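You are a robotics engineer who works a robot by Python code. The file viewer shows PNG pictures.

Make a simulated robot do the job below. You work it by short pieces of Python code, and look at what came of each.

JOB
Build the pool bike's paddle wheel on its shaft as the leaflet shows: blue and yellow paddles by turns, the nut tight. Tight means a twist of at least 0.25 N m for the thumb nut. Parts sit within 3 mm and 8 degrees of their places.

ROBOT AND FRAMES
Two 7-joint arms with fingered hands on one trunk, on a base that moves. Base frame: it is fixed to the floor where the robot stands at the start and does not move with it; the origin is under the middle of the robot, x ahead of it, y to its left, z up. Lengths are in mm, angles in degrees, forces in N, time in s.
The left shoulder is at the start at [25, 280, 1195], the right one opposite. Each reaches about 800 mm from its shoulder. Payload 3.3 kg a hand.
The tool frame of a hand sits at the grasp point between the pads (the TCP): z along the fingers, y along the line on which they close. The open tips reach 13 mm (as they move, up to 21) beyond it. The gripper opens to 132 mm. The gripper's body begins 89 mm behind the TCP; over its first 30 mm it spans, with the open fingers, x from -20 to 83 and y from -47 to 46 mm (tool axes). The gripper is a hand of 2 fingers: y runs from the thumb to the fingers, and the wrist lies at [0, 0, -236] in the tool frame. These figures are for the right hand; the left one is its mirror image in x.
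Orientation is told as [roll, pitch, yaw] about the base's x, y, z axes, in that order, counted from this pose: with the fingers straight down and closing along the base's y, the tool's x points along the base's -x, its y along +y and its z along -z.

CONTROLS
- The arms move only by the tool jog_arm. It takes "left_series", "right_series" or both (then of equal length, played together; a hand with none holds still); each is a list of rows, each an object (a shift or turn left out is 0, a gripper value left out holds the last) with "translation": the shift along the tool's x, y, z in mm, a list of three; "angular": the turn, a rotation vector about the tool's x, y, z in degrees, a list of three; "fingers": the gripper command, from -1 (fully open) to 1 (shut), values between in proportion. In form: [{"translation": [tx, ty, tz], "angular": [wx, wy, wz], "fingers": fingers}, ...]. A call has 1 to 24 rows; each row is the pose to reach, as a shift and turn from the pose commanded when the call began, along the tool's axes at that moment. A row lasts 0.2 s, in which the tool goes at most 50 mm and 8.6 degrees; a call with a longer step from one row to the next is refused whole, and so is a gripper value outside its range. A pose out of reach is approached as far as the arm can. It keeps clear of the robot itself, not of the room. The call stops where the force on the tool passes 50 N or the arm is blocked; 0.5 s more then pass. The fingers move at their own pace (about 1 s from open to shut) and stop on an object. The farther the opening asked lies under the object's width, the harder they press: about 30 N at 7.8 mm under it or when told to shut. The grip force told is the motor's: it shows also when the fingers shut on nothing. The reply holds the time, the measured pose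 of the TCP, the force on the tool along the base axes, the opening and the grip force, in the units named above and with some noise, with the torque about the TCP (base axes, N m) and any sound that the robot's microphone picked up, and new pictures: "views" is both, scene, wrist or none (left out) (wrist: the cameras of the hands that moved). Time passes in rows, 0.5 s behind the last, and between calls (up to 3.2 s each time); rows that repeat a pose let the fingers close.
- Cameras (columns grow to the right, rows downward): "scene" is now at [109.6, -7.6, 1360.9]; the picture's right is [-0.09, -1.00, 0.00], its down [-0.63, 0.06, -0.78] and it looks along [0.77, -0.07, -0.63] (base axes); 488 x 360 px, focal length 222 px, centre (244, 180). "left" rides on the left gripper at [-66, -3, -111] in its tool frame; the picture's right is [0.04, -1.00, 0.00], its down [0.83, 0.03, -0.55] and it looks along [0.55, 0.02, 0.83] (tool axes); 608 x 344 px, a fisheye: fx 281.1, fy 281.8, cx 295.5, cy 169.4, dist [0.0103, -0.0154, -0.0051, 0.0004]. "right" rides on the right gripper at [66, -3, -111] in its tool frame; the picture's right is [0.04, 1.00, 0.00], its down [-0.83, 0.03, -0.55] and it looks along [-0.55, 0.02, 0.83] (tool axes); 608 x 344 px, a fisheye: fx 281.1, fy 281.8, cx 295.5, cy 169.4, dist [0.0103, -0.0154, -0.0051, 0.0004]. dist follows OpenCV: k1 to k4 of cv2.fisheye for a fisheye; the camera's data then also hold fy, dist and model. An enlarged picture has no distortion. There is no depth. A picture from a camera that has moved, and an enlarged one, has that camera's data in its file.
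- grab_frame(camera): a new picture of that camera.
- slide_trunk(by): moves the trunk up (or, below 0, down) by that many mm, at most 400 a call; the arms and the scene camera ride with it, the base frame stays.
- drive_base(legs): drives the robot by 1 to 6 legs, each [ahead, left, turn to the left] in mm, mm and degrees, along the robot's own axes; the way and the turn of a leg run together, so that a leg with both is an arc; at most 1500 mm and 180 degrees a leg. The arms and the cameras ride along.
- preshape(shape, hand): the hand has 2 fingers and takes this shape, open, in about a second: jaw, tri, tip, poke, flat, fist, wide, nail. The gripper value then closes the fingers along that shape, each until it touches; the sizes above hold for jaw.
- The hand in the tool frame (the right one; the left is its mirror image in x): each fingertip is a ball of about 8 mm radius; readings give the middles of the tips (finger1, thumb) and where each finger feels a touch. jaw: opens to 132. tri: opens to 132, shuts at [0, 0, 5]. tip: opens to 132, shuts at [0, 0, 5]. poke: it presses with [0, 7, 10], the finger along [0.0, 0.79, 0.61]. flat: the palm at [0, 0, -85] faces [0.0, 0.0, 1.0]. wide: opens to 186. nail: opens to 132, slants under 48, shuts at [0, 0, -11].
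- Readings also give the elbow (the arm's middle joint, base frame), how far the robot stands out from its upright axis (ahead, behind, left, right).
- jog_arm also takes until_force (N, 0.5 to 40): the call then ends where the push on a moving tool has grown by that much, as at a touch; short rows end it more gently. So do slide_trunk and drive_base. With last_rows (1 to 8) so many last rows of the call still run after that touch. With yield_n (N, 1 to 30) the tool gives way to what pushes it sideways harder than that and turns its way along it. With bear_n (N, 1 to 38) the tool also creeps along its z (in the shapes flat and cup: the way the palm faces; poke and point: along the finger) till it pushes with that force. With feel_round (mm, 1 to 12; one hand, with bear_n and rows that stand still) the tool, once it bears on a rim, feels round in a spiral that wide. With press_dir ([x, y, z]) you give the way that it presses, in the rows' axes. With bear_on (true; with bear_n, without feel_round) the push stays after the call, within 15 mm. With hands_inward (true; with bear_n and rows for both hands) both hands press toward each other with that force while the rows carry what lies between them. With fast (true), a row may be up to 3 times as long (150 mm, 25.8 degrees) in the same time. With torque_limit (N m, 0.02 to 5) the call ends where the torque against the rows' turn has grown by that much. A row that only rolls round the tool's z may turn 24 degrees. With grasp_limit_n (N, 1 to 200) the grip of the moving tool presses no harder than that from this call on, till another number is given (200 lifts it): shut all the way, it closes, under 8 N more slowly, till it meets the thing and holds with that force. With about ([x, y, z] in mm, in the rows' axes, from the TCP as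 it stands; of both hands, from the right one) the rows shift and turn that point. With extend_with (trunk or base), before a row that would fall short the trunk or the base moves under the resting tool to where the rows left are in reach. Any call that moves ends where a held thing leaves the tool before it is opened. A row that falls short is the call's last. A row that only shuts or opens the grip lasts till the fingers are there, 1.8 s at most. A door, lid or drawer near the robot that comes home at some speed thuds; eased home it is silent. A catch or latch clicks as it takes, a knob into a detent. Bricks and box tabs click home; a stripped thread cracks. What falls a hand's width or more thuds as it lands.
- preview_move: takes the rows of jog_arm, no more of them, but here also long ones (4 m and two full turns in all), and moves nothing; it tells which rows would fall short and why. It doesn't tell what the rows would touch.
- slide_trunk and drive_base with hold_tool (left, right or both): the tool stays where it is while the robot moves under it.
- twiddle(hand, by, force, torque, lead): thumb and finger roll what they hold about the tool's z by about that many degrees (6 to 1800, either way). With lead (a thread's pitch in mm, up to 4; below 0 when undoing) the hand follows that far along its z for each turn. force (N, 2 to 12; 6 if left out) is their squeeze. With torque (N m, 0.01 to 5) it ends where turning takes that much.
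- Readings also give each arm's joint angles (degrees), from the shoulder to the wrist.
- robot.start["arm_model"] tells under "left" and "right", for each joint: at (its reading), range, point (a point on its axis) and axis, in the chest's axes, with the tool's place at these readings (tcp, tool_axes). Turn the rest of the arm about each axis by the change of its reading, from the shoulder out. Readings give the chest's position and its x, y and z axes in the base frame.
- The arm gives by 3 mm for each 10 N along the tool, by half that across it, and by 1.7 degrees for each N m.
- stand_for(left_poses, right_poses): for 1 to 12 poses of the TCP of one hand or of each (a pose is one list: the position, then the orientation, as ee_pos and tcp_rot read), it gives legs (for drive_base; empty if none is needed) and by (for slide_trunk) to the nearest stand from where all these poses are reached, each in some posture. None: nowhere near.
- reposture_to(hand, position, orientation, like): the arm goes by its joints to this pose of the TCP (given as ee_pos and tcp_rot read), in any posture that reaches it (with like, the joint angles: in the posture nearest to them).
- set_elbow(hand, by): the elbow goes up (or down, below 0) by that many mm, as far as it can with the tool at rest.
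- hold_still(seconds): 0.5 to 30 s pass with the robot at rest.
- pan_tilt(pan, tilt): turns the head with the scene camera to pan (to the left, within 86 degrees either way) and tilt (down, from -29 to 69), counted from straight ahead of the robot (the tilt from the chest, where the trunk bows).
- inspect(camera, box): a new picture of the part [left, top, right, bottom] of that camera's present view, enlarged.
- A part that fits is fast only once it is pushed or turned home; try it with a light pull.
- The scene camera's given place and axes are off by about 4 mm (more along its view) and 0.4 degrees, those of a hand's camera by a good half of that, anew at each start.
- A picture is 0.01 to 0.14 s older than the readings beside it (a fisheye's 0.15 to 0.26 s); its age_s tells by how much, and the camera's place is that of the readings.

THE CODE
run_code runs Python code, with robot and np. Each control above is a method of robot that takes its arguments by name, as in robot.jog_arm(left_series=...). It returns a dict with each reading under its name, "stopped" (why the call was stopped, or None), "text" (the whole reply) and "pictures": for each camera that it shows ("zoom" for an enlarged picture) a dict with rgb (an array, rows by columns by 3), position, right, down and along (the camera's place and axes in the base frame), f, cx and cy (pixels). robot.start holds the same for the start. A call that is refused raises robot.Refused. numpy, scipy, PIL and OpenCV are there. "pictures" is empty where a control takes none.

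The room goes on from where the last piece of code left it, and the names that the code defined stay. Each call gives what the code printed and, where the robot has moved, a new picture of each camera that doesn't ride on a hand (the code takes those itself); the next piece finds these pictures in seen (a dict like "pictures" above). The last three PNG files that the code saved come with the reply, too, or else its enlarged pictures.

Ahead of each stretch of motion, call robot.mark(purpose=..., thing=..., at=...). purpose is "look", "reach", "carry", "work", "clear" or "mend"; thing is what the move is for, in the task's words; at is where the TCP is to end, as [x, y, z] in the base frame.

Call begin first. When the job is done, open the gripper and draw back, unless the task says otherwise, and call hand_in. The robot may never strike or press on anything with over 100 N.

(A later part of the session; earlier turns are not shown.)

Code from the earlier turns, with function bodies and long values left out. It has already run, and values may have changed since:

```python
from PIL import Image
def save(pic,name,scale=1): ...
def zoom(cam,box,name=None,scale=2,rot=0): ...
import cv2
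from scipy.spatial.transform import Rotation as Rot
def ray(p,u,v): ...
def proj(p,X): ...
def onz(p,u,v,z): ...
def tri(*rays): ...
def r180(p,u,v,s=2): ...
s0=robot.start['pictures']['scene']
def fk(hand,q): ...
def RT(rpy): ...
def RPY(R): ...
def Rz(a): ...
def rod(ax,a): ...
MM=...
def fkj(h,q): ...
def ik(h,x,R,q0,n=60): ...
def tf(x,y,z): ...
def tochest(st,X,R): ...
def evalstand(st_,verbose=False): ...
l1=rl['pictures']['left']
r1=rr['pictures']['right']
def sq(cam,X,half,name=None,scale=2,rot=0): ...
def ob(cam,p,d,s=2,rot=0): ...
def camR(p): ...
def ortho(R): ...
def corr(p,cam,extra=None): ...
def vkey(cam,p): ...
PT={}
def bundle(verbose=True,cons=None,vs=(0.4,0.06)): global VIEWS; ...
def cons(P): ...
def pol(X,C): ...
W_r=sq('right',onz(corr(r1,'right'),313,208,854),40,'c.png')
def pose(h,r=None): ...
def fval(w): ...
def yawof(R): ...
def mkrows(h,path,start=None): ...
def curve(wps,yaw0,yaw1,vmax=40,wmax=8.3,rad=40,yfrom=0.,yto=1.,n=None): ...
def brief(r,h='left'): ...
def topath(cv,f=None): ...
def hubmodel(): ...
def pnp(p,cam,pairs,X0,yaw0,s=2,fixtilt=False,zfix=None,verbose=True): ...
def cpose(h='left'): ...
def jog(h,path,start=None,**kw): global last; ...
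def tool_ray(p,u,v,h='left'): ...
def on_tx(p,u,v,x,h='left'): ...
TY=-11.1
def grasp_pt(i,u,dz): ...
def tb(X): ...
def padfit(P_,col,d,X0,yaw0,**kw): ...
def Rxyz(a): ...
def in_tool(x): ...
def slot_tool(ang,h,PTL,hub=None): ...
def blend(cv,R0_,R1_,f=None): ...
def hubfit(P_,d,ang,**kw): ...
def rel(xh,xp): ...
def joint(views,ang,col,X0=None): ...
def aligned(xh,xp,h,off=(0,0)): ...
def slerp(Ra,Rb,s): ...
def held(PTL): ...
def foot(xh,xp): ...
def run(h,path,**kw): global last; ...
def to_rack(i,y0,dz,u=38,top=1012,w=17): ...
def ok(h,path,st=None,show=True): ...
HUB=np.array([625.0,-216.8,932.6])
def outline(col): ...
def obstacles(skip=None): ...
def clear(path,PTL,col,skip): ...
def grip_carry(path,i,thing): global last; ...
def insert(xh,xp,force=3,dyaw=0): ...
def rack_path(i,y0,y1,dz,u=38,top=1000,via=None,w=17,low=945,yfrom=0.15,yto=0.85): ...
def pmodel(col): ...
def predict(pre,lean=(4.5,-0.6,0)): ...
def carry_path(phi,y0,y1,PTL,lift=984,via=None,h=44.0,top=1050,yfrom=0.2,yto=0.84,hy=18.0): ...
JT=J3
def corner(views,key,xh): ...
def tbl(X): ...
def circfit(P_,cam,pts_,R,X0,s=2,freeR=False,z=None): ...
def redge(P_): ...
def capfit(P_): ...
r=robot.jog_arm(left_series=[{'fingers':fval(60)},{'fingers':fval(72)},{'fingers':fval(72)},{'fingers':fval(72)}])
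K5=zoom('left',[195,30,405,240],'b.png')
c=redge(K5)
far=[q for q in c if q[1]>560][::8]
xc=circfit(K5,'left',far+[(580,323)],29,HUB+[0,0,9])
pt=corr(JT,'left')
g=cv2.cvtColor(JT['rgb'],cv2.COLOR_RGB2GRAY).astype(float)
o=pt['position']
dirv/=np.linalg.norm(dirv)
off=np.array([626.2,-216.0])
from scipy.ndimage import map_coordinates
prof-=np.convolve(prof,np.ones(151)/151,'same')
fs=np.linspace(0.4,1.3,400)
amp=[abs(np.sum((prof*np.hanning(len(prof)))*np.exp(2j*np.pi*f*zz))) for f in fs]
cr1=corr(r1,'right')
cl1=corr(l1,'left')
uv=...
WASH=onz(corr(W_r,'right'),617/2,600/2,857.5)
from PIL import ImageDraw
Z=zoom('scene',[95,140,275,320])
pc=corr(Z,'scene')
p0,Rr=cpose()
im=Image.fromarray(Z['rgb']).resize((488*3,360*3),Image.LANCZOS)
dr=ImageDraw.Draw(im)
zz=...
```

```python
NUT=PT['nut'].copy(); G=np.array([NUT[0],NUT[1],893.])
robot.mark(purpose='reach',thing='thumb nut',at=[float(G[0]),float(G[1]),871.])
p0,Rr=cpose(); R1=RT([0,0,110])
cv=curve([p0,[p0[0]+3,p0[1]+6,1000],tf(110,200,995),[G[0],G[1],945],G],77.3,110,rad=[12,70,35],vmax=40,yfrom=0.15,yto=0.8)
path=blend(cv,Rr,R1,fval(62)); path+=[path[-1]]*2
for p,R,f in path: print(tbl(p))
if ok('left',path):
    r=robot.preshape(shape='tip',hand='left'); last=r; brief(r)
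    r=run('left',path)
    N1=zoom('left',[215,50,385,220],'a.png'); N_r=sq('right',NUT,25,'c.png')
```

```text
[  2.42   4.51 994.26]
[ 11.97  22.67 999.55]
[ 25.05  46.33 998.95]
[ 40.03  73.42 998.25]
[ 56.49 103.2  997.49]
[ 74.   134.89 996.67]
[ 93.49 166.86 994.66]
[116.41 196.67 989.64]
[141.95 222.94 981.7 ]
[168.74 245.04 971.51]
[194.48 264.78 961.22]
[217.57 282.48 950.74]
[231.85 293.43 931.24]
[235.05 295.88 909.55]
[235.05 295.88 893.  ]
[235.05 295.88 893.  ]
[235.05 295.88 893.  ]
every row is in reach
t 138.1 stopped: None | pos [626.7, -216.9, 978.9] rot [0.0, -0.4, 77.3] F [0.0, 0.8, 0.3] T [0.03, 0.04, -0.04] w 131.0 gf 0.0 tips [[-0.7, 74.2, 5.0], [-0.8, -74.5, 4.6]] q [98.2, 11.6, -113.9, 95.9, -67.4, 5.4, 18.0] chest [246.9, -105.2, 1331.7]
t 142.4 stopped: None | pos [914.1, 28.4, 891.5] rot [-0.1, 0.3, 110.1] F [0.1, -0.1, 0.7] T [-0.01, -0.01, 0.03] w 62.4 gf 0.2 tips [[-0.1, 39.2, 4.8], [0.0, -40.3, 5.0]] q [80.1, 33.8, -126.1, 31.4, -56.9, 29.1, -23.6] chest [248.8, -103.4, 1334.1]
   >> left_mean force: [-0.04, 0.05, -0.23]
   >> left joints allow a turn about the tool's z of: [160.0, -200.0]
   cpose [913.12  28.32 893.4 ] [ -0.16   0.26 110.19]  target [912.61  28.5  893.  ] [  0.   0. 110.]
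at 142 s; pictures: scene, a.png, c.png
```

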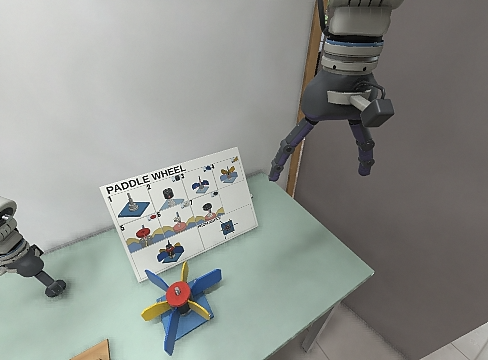

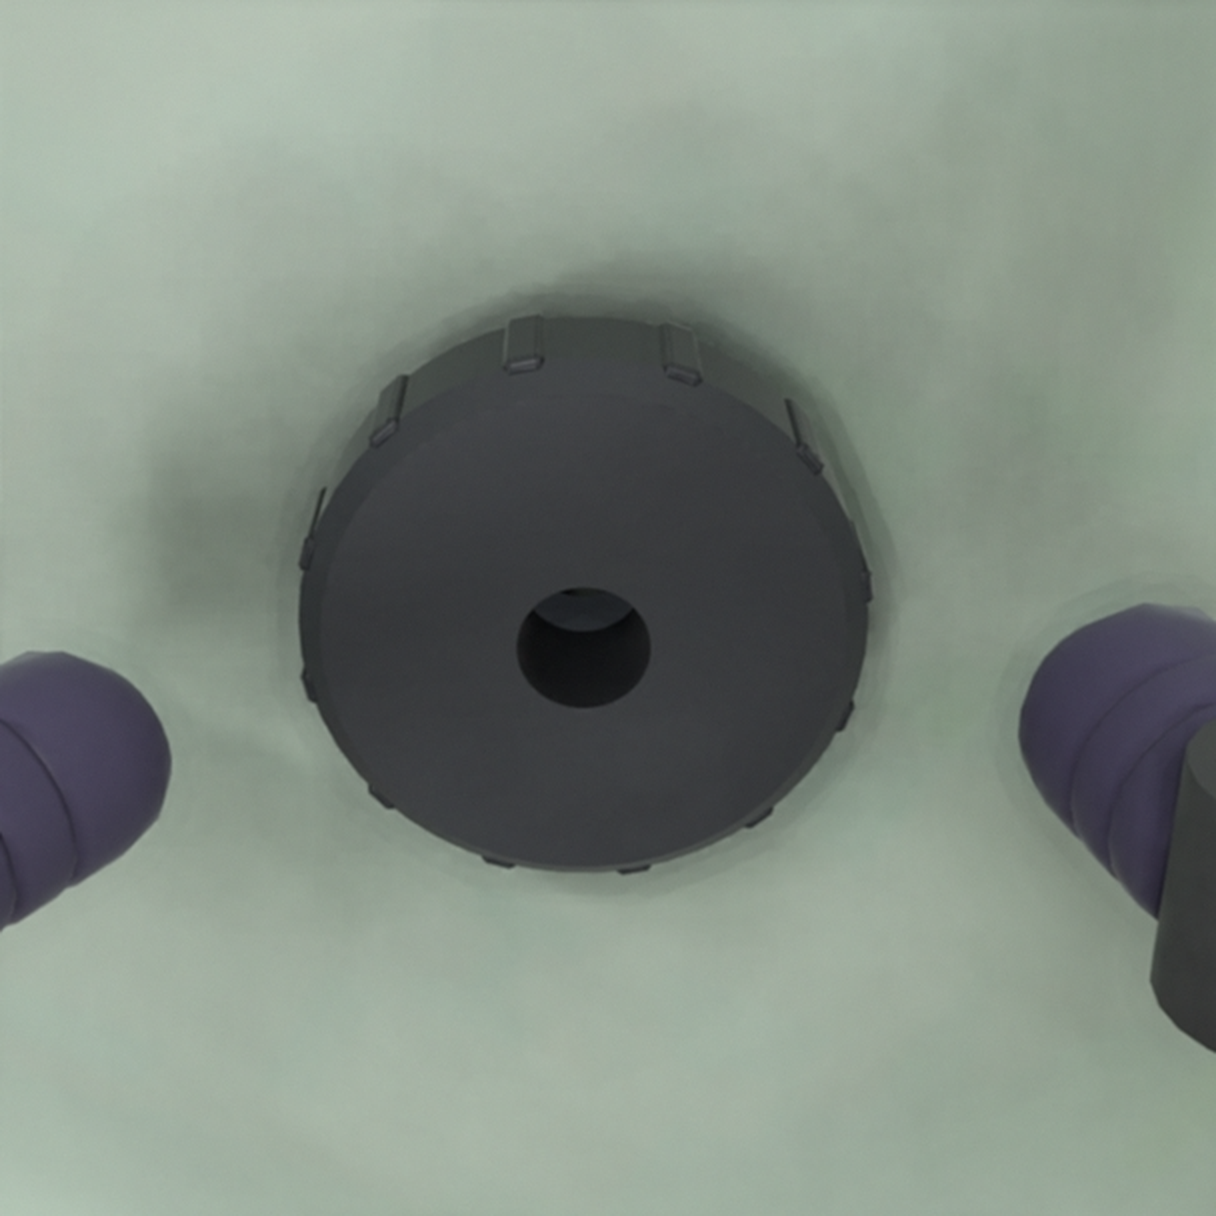

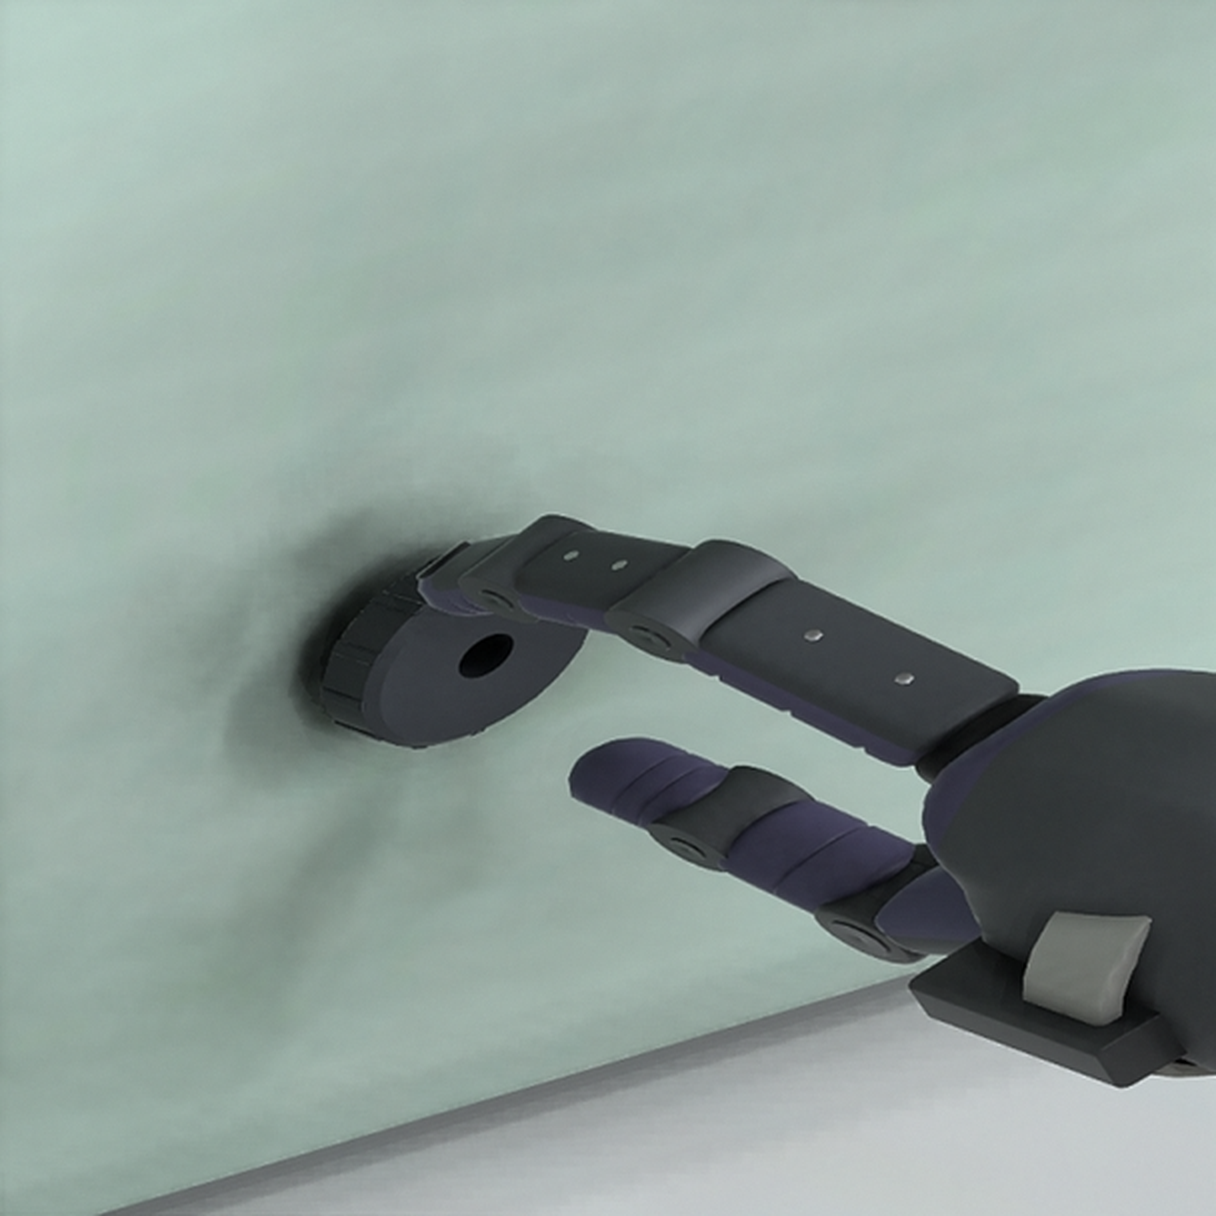

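```python
pc=corr(N1,'left'); p0,Rr=cpose()
Xn=onz(pc,584/2,648/2,869.3); print(Xn,Rr.T@(Xn-p0))
rim=[(300,610),(868,620),(570,871),(345,757),(812,768),(440,838),(700,846),(600,357),(455,388),(750,408)]
xn=circfit(N1,'left',rim,23,Xn,freeR=True,z=867.3)
print([(z,pol(onz(pc,600/2,317/2,z),xn)[0]) for z in (853,855,857,859)], pol(onz(pc,517/2,646/2,869.3),Xn),pol(onz(pc,320/2,620/2,869.3),Xn))
print(on_tx(N1,171/2,763/2,0),on_tx(N1,1019/2,728/2,0))
NR=xn[3]
```

```text
[912.24  27.64 869.3 ] [ 0.22  1.12 24.1 ]
circle [912.21  27.62 869.3   23.17] rms 0.1
[(853, 21.91), (855, 22.52), (857, 23.13), (859, 23.75)] (5.43, -164.2) (21.33, -169.0)
[ 0.   31.68  7.52] [  0.   -30.67   8.09]
at 142 s; pictures: none, as the robot has not moved
```

```python
d=Rr@np.array([0.2,0.6,0]); d[2]=0; R1=RT([0,0,110.2]); T=p0+d+[0,0,-24.3]
path=[(p0+(T-p0)*s,R1,fval(56)) for s in (.35,.75,1,1)]+[(T,R1,fval(36))]*2
if ok('left',path):
    r=jog('left',path,grasp_limit_n=15)
    N2=zoom('left',[215,70,385,240],'a.png'); N_r=sq('right',NUT,25,'c.png')
```

```text
every row is in reach
t 144.6 stopped: None | pos [913.0, 29.2, 868.2] rot [0.3, -0.1, 110.0] F [-0.4, -0.3, 0.1] T [-0.01, -0.01, 0.0] w 40.3 gf 15.4 tips [[0.0, 28.3, 4.5], [-0.2, -25.6, 3.8]] q [74.7, 28.1, -134.8, 21.4, -50.0, 39.2, -19.2] chest [248.8, -103.5, 1334.1]
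   >> left_mean force: [-0.05, -0.14, -0.15]
   >> left_touch: [[0.4, 24.5, 5.3], [0.1, -19.1, 3.8]]
   >> left joints allow a turn about the tool's z of: [160.0, -190.0]
   cpose [913.23  28.64 868.99] [  0.32  -0.2  110.19]  target [912.63  27.92 869.1 ] [  0.    0.  110.2]
at 145 s; pictures: scene, a.png, c.png
```

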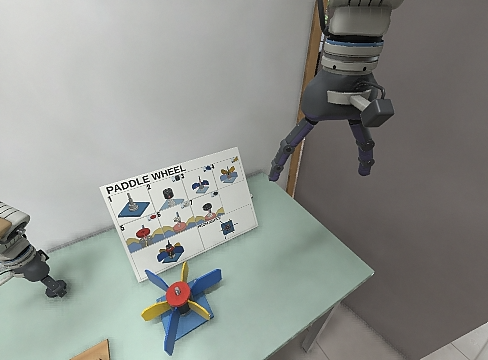

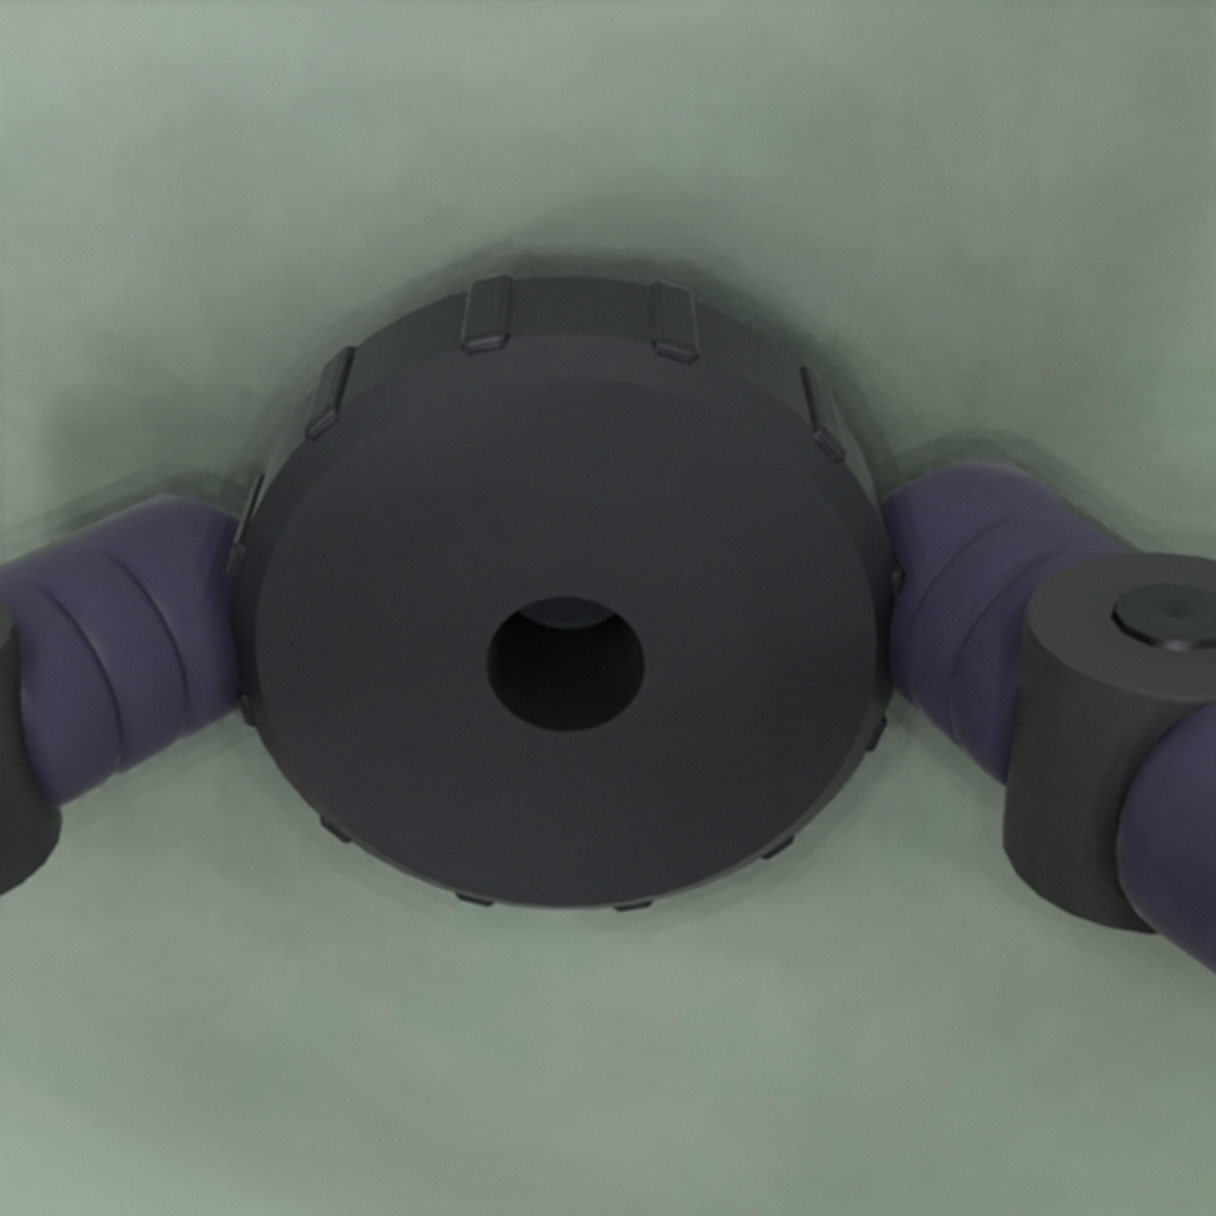

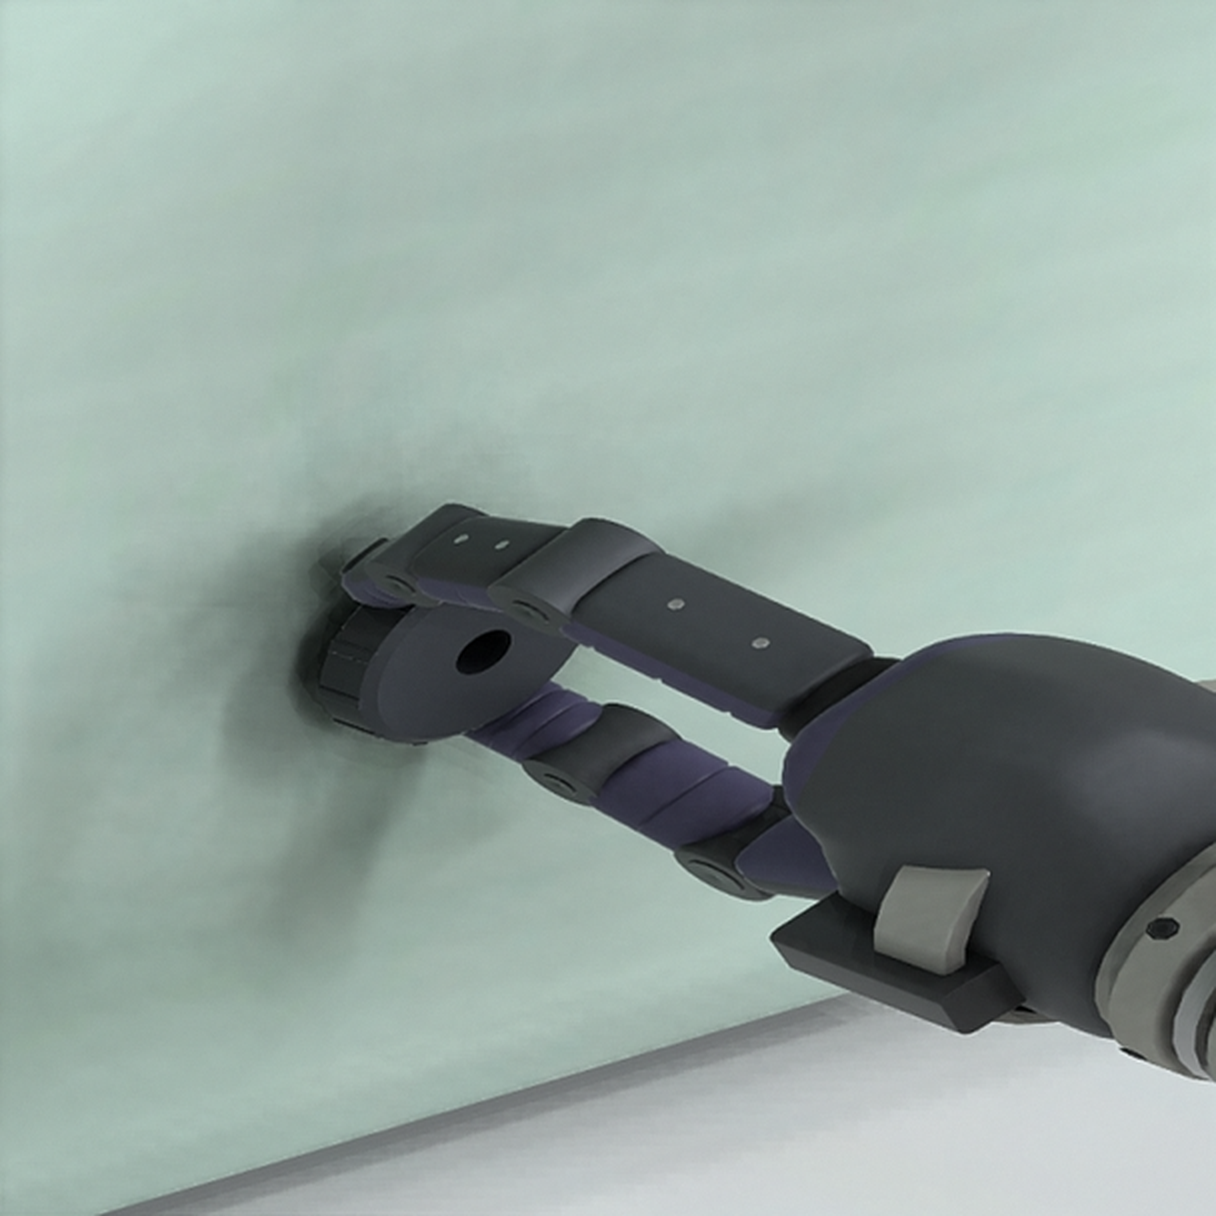

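```python
def tiltR(yaw,al):
    # right hand; wrist leans toward the camera's side by al
    return RT([0,0,yaw])@Rot.from_euler('y',-al,degrees=True).as_matrix()
Rt=tiltR(0,15); print('wrist offset',Rt@[0,0,-236],'camera',Rt@[66,0,-111])
CA=Rot.from_euler('y',1.3,degrees=True).as_matrix(); CP=np.array([8,0,1194.2])
def margin(h,q):
    mg=np.min(np.minimum(q-MM[h]['rg'][:,0],MM[h]['rg'][:,1]-q))
    if q[3]<45: mg=min(mg,(q[3]-20)/2)
    return mg
def eval2(st_,al,wy,verbose=False):
    st=(tf(st_[0],st_[1],0),TY+st_[2],st_[3]); worst=(1e9,None)
    J=[('right','wash',tf(282,-384,858),tiltR(TY+wy,al),[100,20,-110,60,-60,20,0]),('right','washup',tf(250,-400,960),tiltR(TY+wy,al),[100,20,-110,60,-60,20,0]),
       ('right','sh',tf(0,0,950),tiltR(TY+90,al),[100,20,-110,90,-60,20,-40]),('right','shup',tf(0,0,1010),tiltR(TY+90,al),[100,20,-110,90,-60,20,-40]),
       ('left','nut',tf(0,0,972),RT([0,0,140]),[100,10,-110,60,-65,15,30]),('left','nutup',tf(0,0,1010),RT([0,0,140]),[100,10,-110,60,-65,15,30])]
    for h,n,X,R,q0 in J:
        X,R=tochest(st,X,R); q,e,P=ik(h,X,R,q0,40); s=margin(h,q)-e
        if verbose: print('  ',n,q.round(),round(e,1),round(s),P[3].round())
        if s<worst[0]: worst=(round(float(s),1),n)
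    return worst
res=[]
for xs in (-345,):
  for ys in (-100,-150,-200):
    for hd in (12,20,28):
      for dz in (-30,20,70):
        for al,wy in ((12,45),(18,35)):
            res.append((eval2((xs,ys,hd,dz),al,wy),(xs,ys,hd,dz),al,wy))
res.sort(key=lambda r:-r[0][0])
for r_ in res[:14]: print(r_)
eval2(*res[0][1:],True)
print('other table leg',tbl(onz(corr(s0,'scene'),180/2.5,592/2.5,0)))
```

```text
wrist offset [-61.08   0.   227.96] camera [-92.48   0.    90.14]
((15.2, 'washup'), (-345, -100, 12, 20), 18, 35)
((15.0, 'sh'), (-345, -150, 12, 20), 18, 35)
((14.4, 'washup'), (-345, -200, 20, 20), 18, 35)
((14.4, 'sh'), (-345, -200, 20, 70), 18, 35)
((13.4, 'nut'), (-345, -150, 20, 70), 12, 45)
((13.4, 'nut'), (-345, -150, 20, 70), 18, 35)
((13.2, 'washup'), (-345, -150, 12, -30), 18, 35)
((13.1, 'washup'), (-345, -150, 20, 20), 18, 35)
((11.8, 'washup'), (-345, -100, 12, -30), 18, 35)
((11.2, 'washup'), (-345, -200, 20, -30), 18, 35)
((10.8, 'washup'), (-345, -150, 20, 20), 12, 45)
((10.6, 'wash'), (-345, -150, 12, 70), 18, 35)
((9.7, 'nut'), (-345, -200, 28, 70), 12, 45)
((9.7, 'nut'), (-345, -200, 28, 70), 18, 35)
   wash [  86.   38. -100.   48.  -60.    9.  -10.] 0.0 24 [ 261. -438.  -20.]
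   washup [ 104.   49. -106.   70.  -69.   11.    0.] 0.0 15 [ 223. -482.   47.]
   sh [ 104.    2. -102.   96.  -60.    7.   19.] 0.0 24 [ 299. -263.   69.]
   shup [ 114.    3. -100.   97.  -60.   16.   23.] 0.0 24 [ 283. -265.  118.]
   nut [ 117.   -8. -112.   88.  -65.   27.   55.] 0.0 15 [273. 215. 124.]
   nutup [ 124.   -7. -112.   87.  -65.   33.   55.] 0.0 16 [258. 216. 151.]
other table leg [ 340.01 1488.09    0.  ]
at 145 s; pictures: none, as the robot has not moved
```

```python
print(eval2((-350,-140,17,40),14,45,True))
p0,Rr=cpose(); T=tf(55,120,1150); R1=RT([0,0,100])
cv=curve([p0,[p0[0]-3,p0[1],930],T],110.2,100,rad=35,vmax=40,yfrom=0.2,yto=0.9)
path=blend(cv,Rr,R1)
for p,R,f in path: print(tbl(p))
if ok('left',path):
    robot.mark(purpose='carry',thing='thumb nut',at=[float(v) for v in T])
    r=run('left',path)
    N3=zoom('left',[215,70,385,240],'a.png')
```

```text
wash [  85.   37. -102.   45.  -62.   12.  -17.] 0.0 12 [ 263. -434.  -26.]
   washup [ 104.   49. -109.   70.  -70.   12.   -5.] 0.0 14 [ 222. -484.   42.]
   sh [ 103.   -4. -104.   86.  -62.    8.   20.] 0.0 19 [ 298. -232.   60.]
   shup [ 113.   -4. -104.   88.  -62.   18.   23.] 0.0 19 [ 283. -234.  109.]
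   nut [ 113.   -8. -113.   83.  -66.   25.   46.] 0.0 15 [281. 215. 105.]
   nutup [ 120.   -8. -113.   84.  -66.   31.   46.] 0.0 15 [268. 216. 134.]
(12.3, 'wash')
[234.8  295.98 886.09]
[232.83 294.88 909.51]
[224.72 287.54 936.  ]
[208.59 271.76 959.83]
[189.44 252.84 983.54]
[ 169.35  232.99 1008.42]
[ 148.95  212.83 1033.68]
[ 128.86  192.98 1058.55]
[ 109.71  174.05 1082.27]
[  92.12  156.68 1104.04]
[  76.72  141.46 1123.11]
[  64.14  129.03 1138.68]
[  55.  120. 1150.]
every row is in reach
t 148.3 stopped: None | pos [701.1, -108.6, 1148.1] rot [-0.1, 0.2, 100.0] F [0.2, 1.1, -0.1] T [0.01, 0.01, -0.05] w 40.0 gf 14.7 tips [[0.0, 28.3, 4.5], [-0.2, -25.6, 3.8]] q [130.8, 34.1, -120.6, 111.1, -72.5, 28.1, 29.4] chest [247.4, -103.5, 1332.9]
   >> left_touch: [[0.1, 23.2, 4.9], [0.5, -20.5, 3.5]]
   >> left joints allow a turn about the tool's z of: [200.0, -140.0]
   cpose [ 699.71 -109.18 1150.4 ] [ -0.08   0.18 100.09]  target [ 702.07 -109.43 1150.  ] [  0.   0. 100.]
at 148 s; pictures: scene, a.png
```

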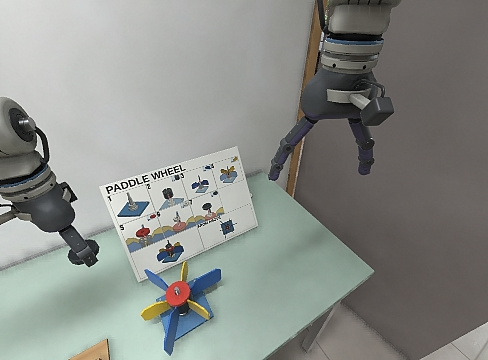

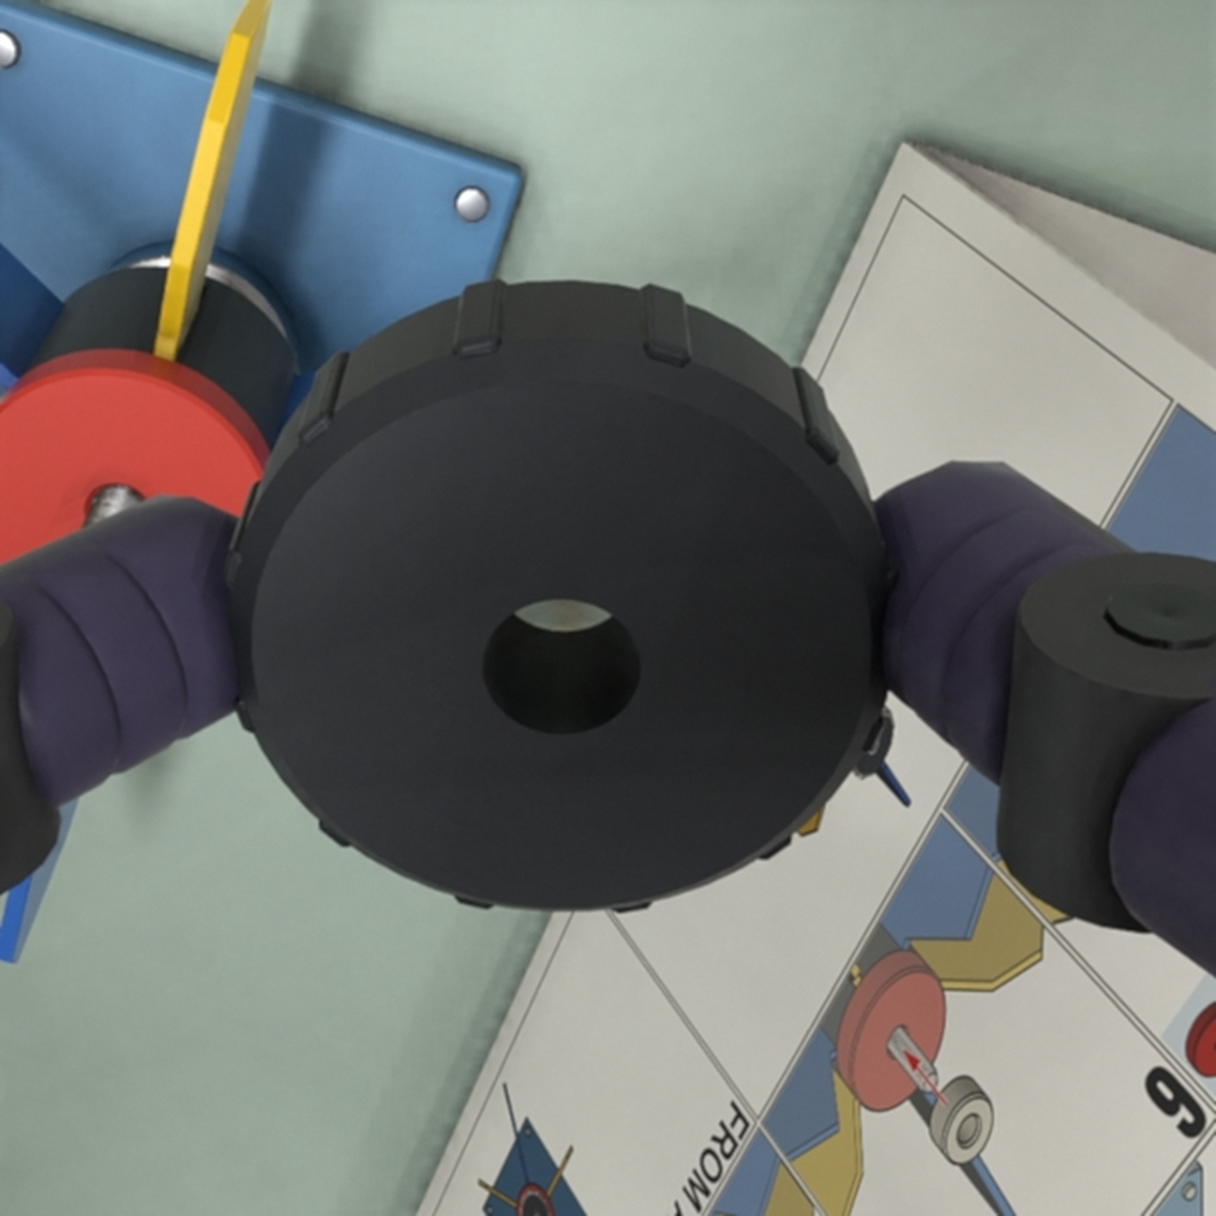

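```python
bx,by,bh=last['robot x, y, heading']; print(bx,by,bh)
B=tf(-350,-140,0); th=TY+17-bh
al=Rz(-bh-th/2)@(B-[bx,by,0])/np.sinc(th/360); print(B,th,al)
robot.mark(purpose='reach',thing='washer',at=[float(WASH[0]),float(WASH[1]),855.])
r=robot.drive_base(legs=[[float(al[0]),float(al[1]),float(th)]]); last=r; brief(r,'right'); print(r['robot x, y, heading'])
if not r['stopped']:
    r=robot.slide_trunk(by=-95); last=r; brief(r,'right'); brief(r); print(r['chest axes'],r['robot x, y, heading'])
r2=robot.grab_frame(camera='right')['pictures']['right']; save(r2,'r.png',2)
```

```text
242.4 -104.0 -37.1
[ 254.59 -286.6     0.  ] 43.0 [  62.3  -176.71    0.  ]
t 150.8 stopped: None | pos [650.3, -389.4, 1289.1] rot [-0.1, 0.1, 6.2] F [-0.2, -0.1, 0.8] T [0.0, 0.02, -0.03] w 131.9 gf 0.0 tips [[0.5, 73.7, 4.7], [-0.2, -73.3, 4.8]] q [142.6, 5.6, -116.7, 79.3, -84.5, 54.2, 63.5] chest [259.0, -284.6, 1330.9]
[253.2, -284.0, 6.4]
t 152.6 stopped: None | pos [649.8, -389.0, 1195.5] rot [-0.1, 0.1, 6.2] F [0.4, -0.5, 0.4] T [0.0, -0.02, -0.01] w 131.9 gf 0.0 tips [[0.5, 73.7, 4.7], [-0.2, -73.3, 4.8]] q [143.8, 5.9, -116.8, 80.3, -83.8, 54.5, 64.3] chest [261.3, -284.7, 1237.3]
t 152.6 stopped: None | pos [593.0, 21.7, 1054.8] rot [-0.2, 0.3, 143.1] F [0.3, -0.2, -0.3] T [0.02, -0.05, 0.01] w 40.0 gf 15.0 tips [[0.0, 28.3, 4.5], [-0.2, -25.6, 3.8]] q [123.3, 37.0, -107.6, 110.2, -83.5, 24.4, 27.6] chest [261.3, -284.7, 1237.3]
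   >> left_touch: [[-0.2, 23.7, 4.5], [-0.2, -20.5, 4.2]]
[[0.994, 0.108, -0.019], [-0.1081, 0.9941, -0.0009], [0.0188, 0.0029, 0.9998]] [253.1, -283.8, 6.4]
at 153 s; pictures: scene, r.png
```

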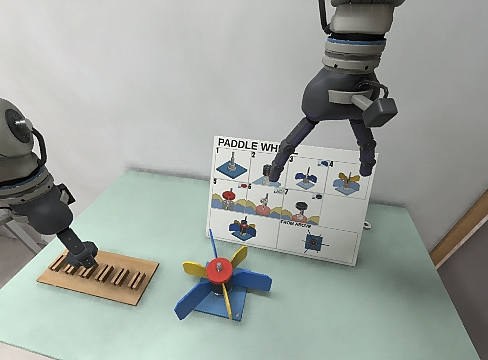

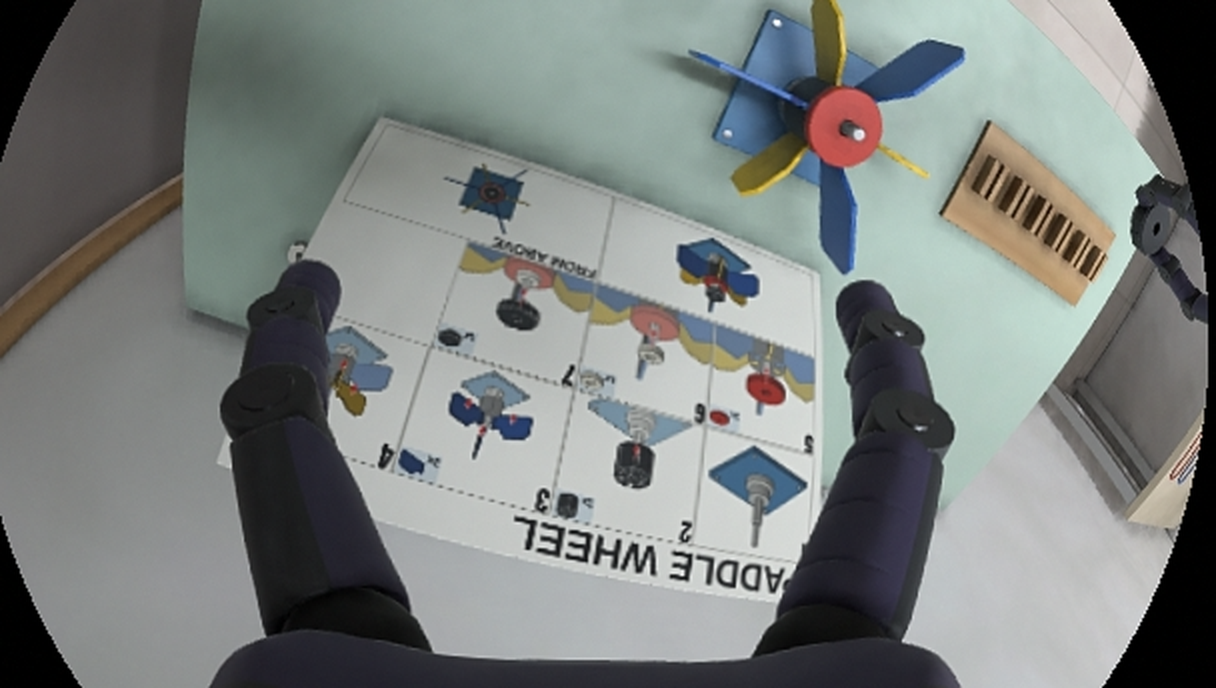

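```python
W_s=zoom('scene',[330,165,400,275],'a.png',2.5)
S_r=zoom('right',[345,0,455,110],'b.png')
W_r2=zoom('right',[100,50,220,240],'c.png')
```

```text
at 153 s; pictures: a.png, b.png, c.png
```

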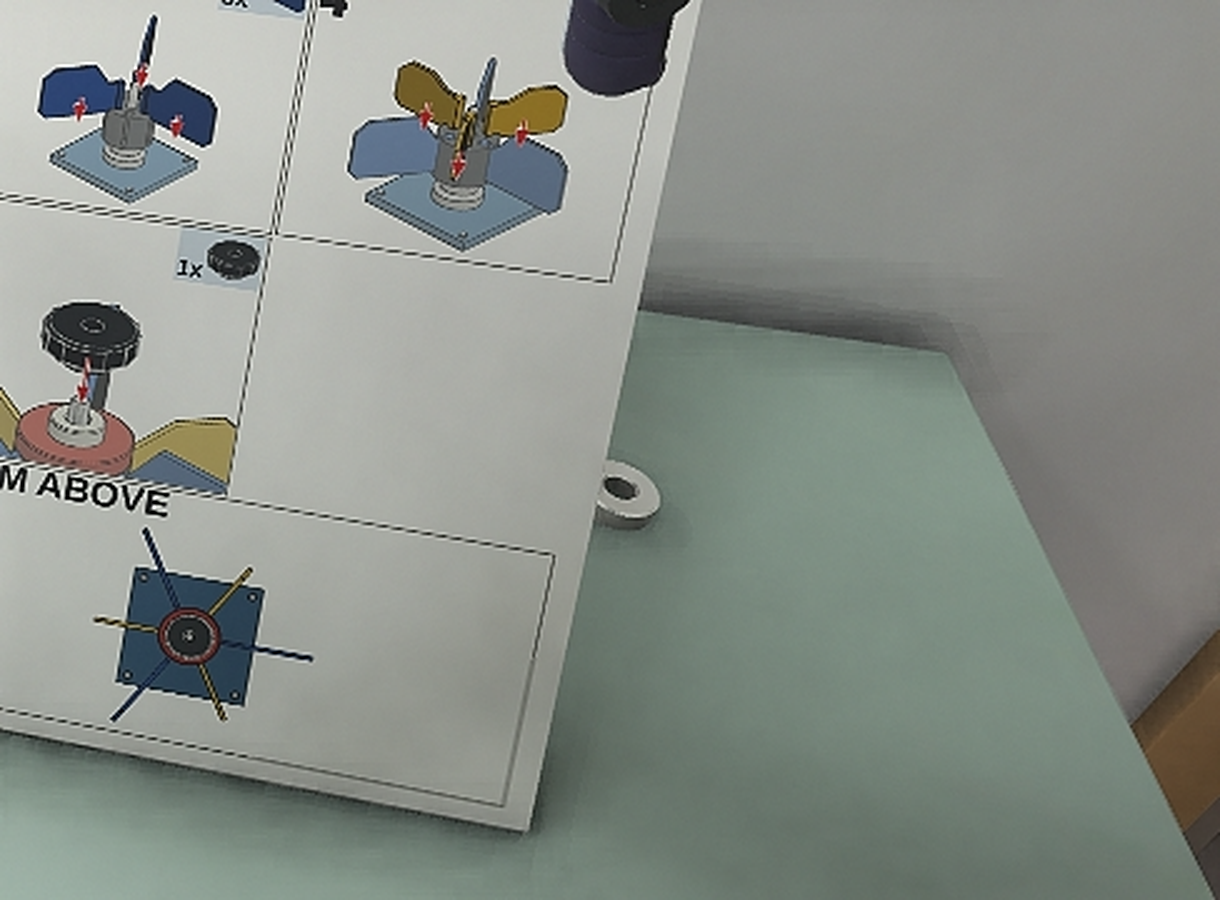

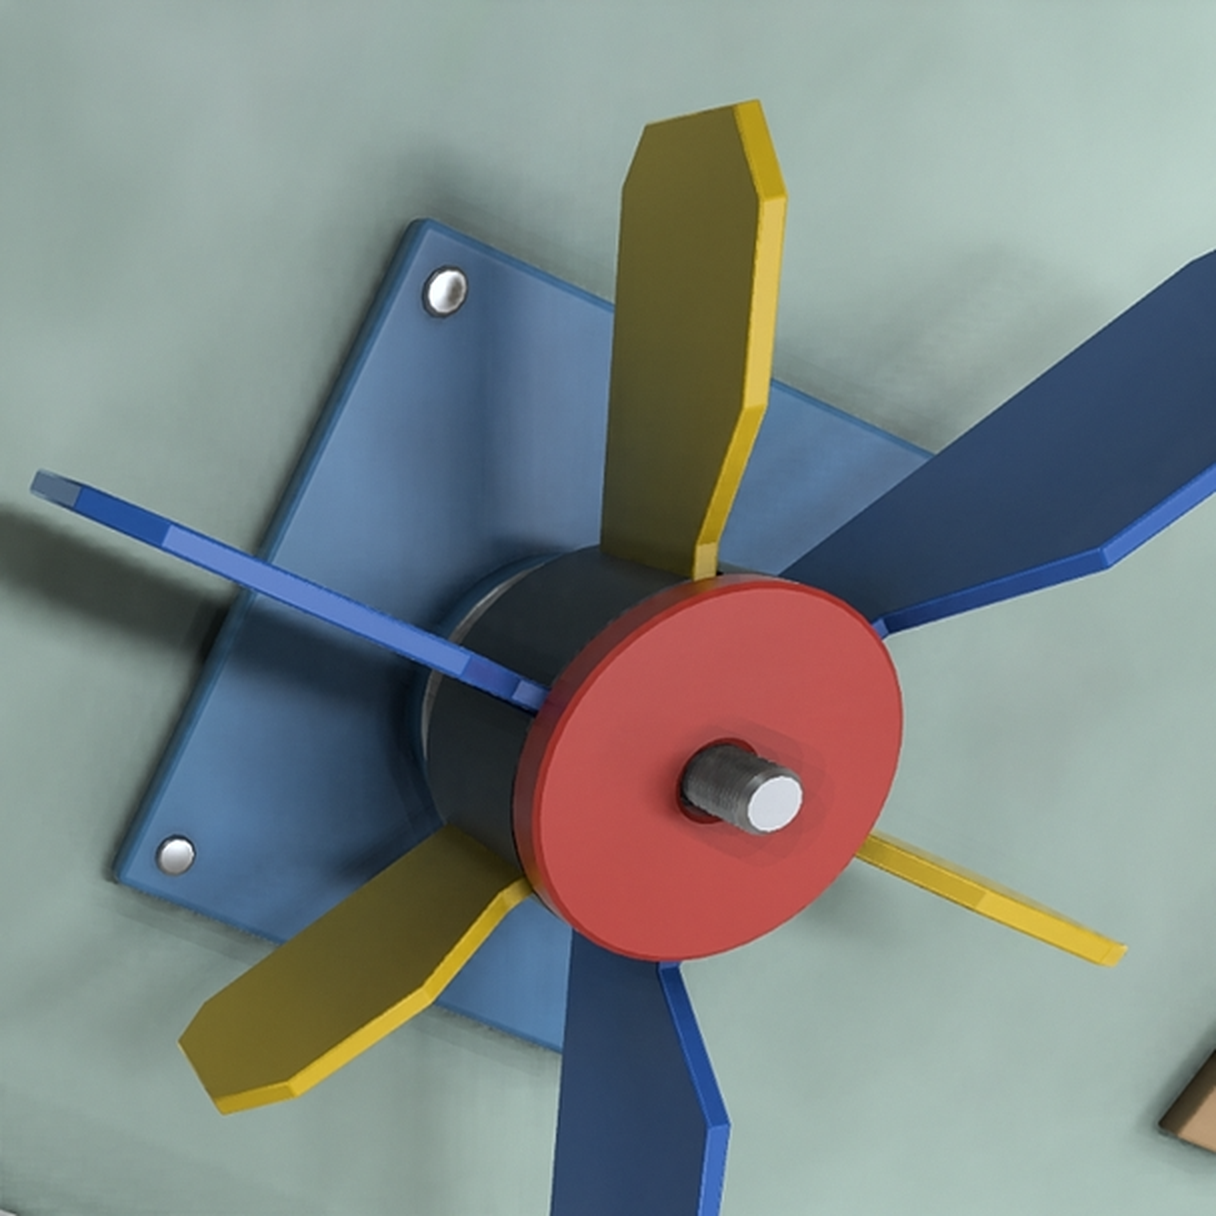

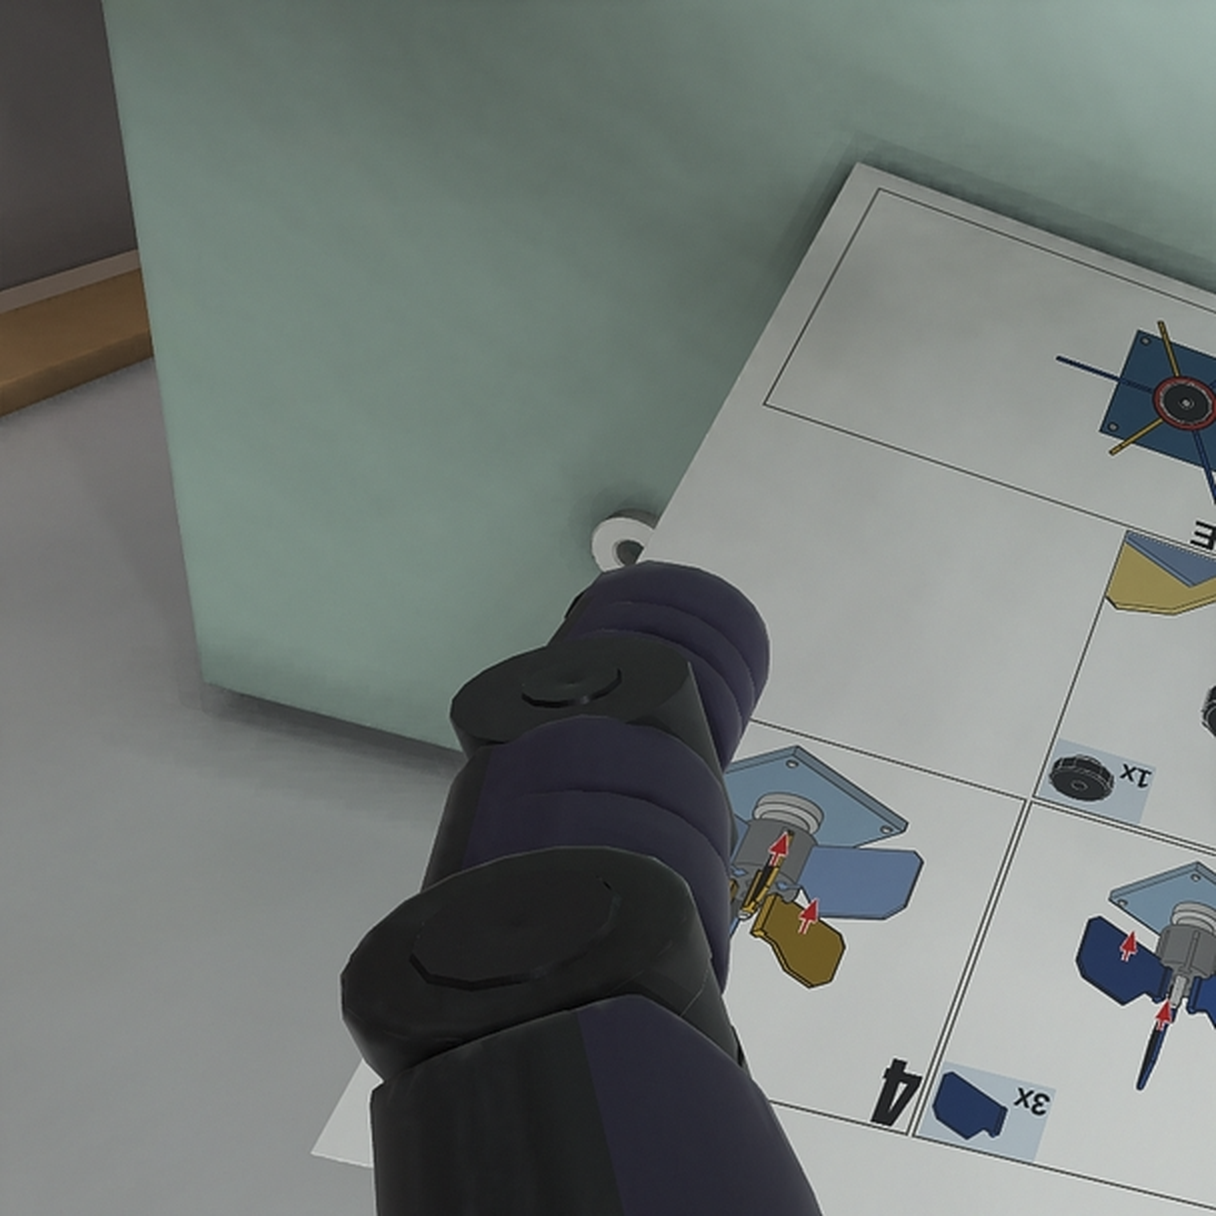

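```python
from PIL import Image
s0=robot.grab_frame(camera='scene')['pictures']['scene']
r0=robot.grab_frame(camera='right')['pictures']['right']
l0=robot.grab_frame(camera='left')['pictures']['left']
for n_,p_ in (('s0',s0),('r0',r0),('l0',l0)):
    Image.fromarray(p_['rgb']).resize((p_['rgb'].shape[1]*2,p_['rgb'].shape[0]*2),Image.LANCZOS).save(n_+'.png')
```

```text
at 153 s; pictures: s0.png, r0.png, l0.png
```

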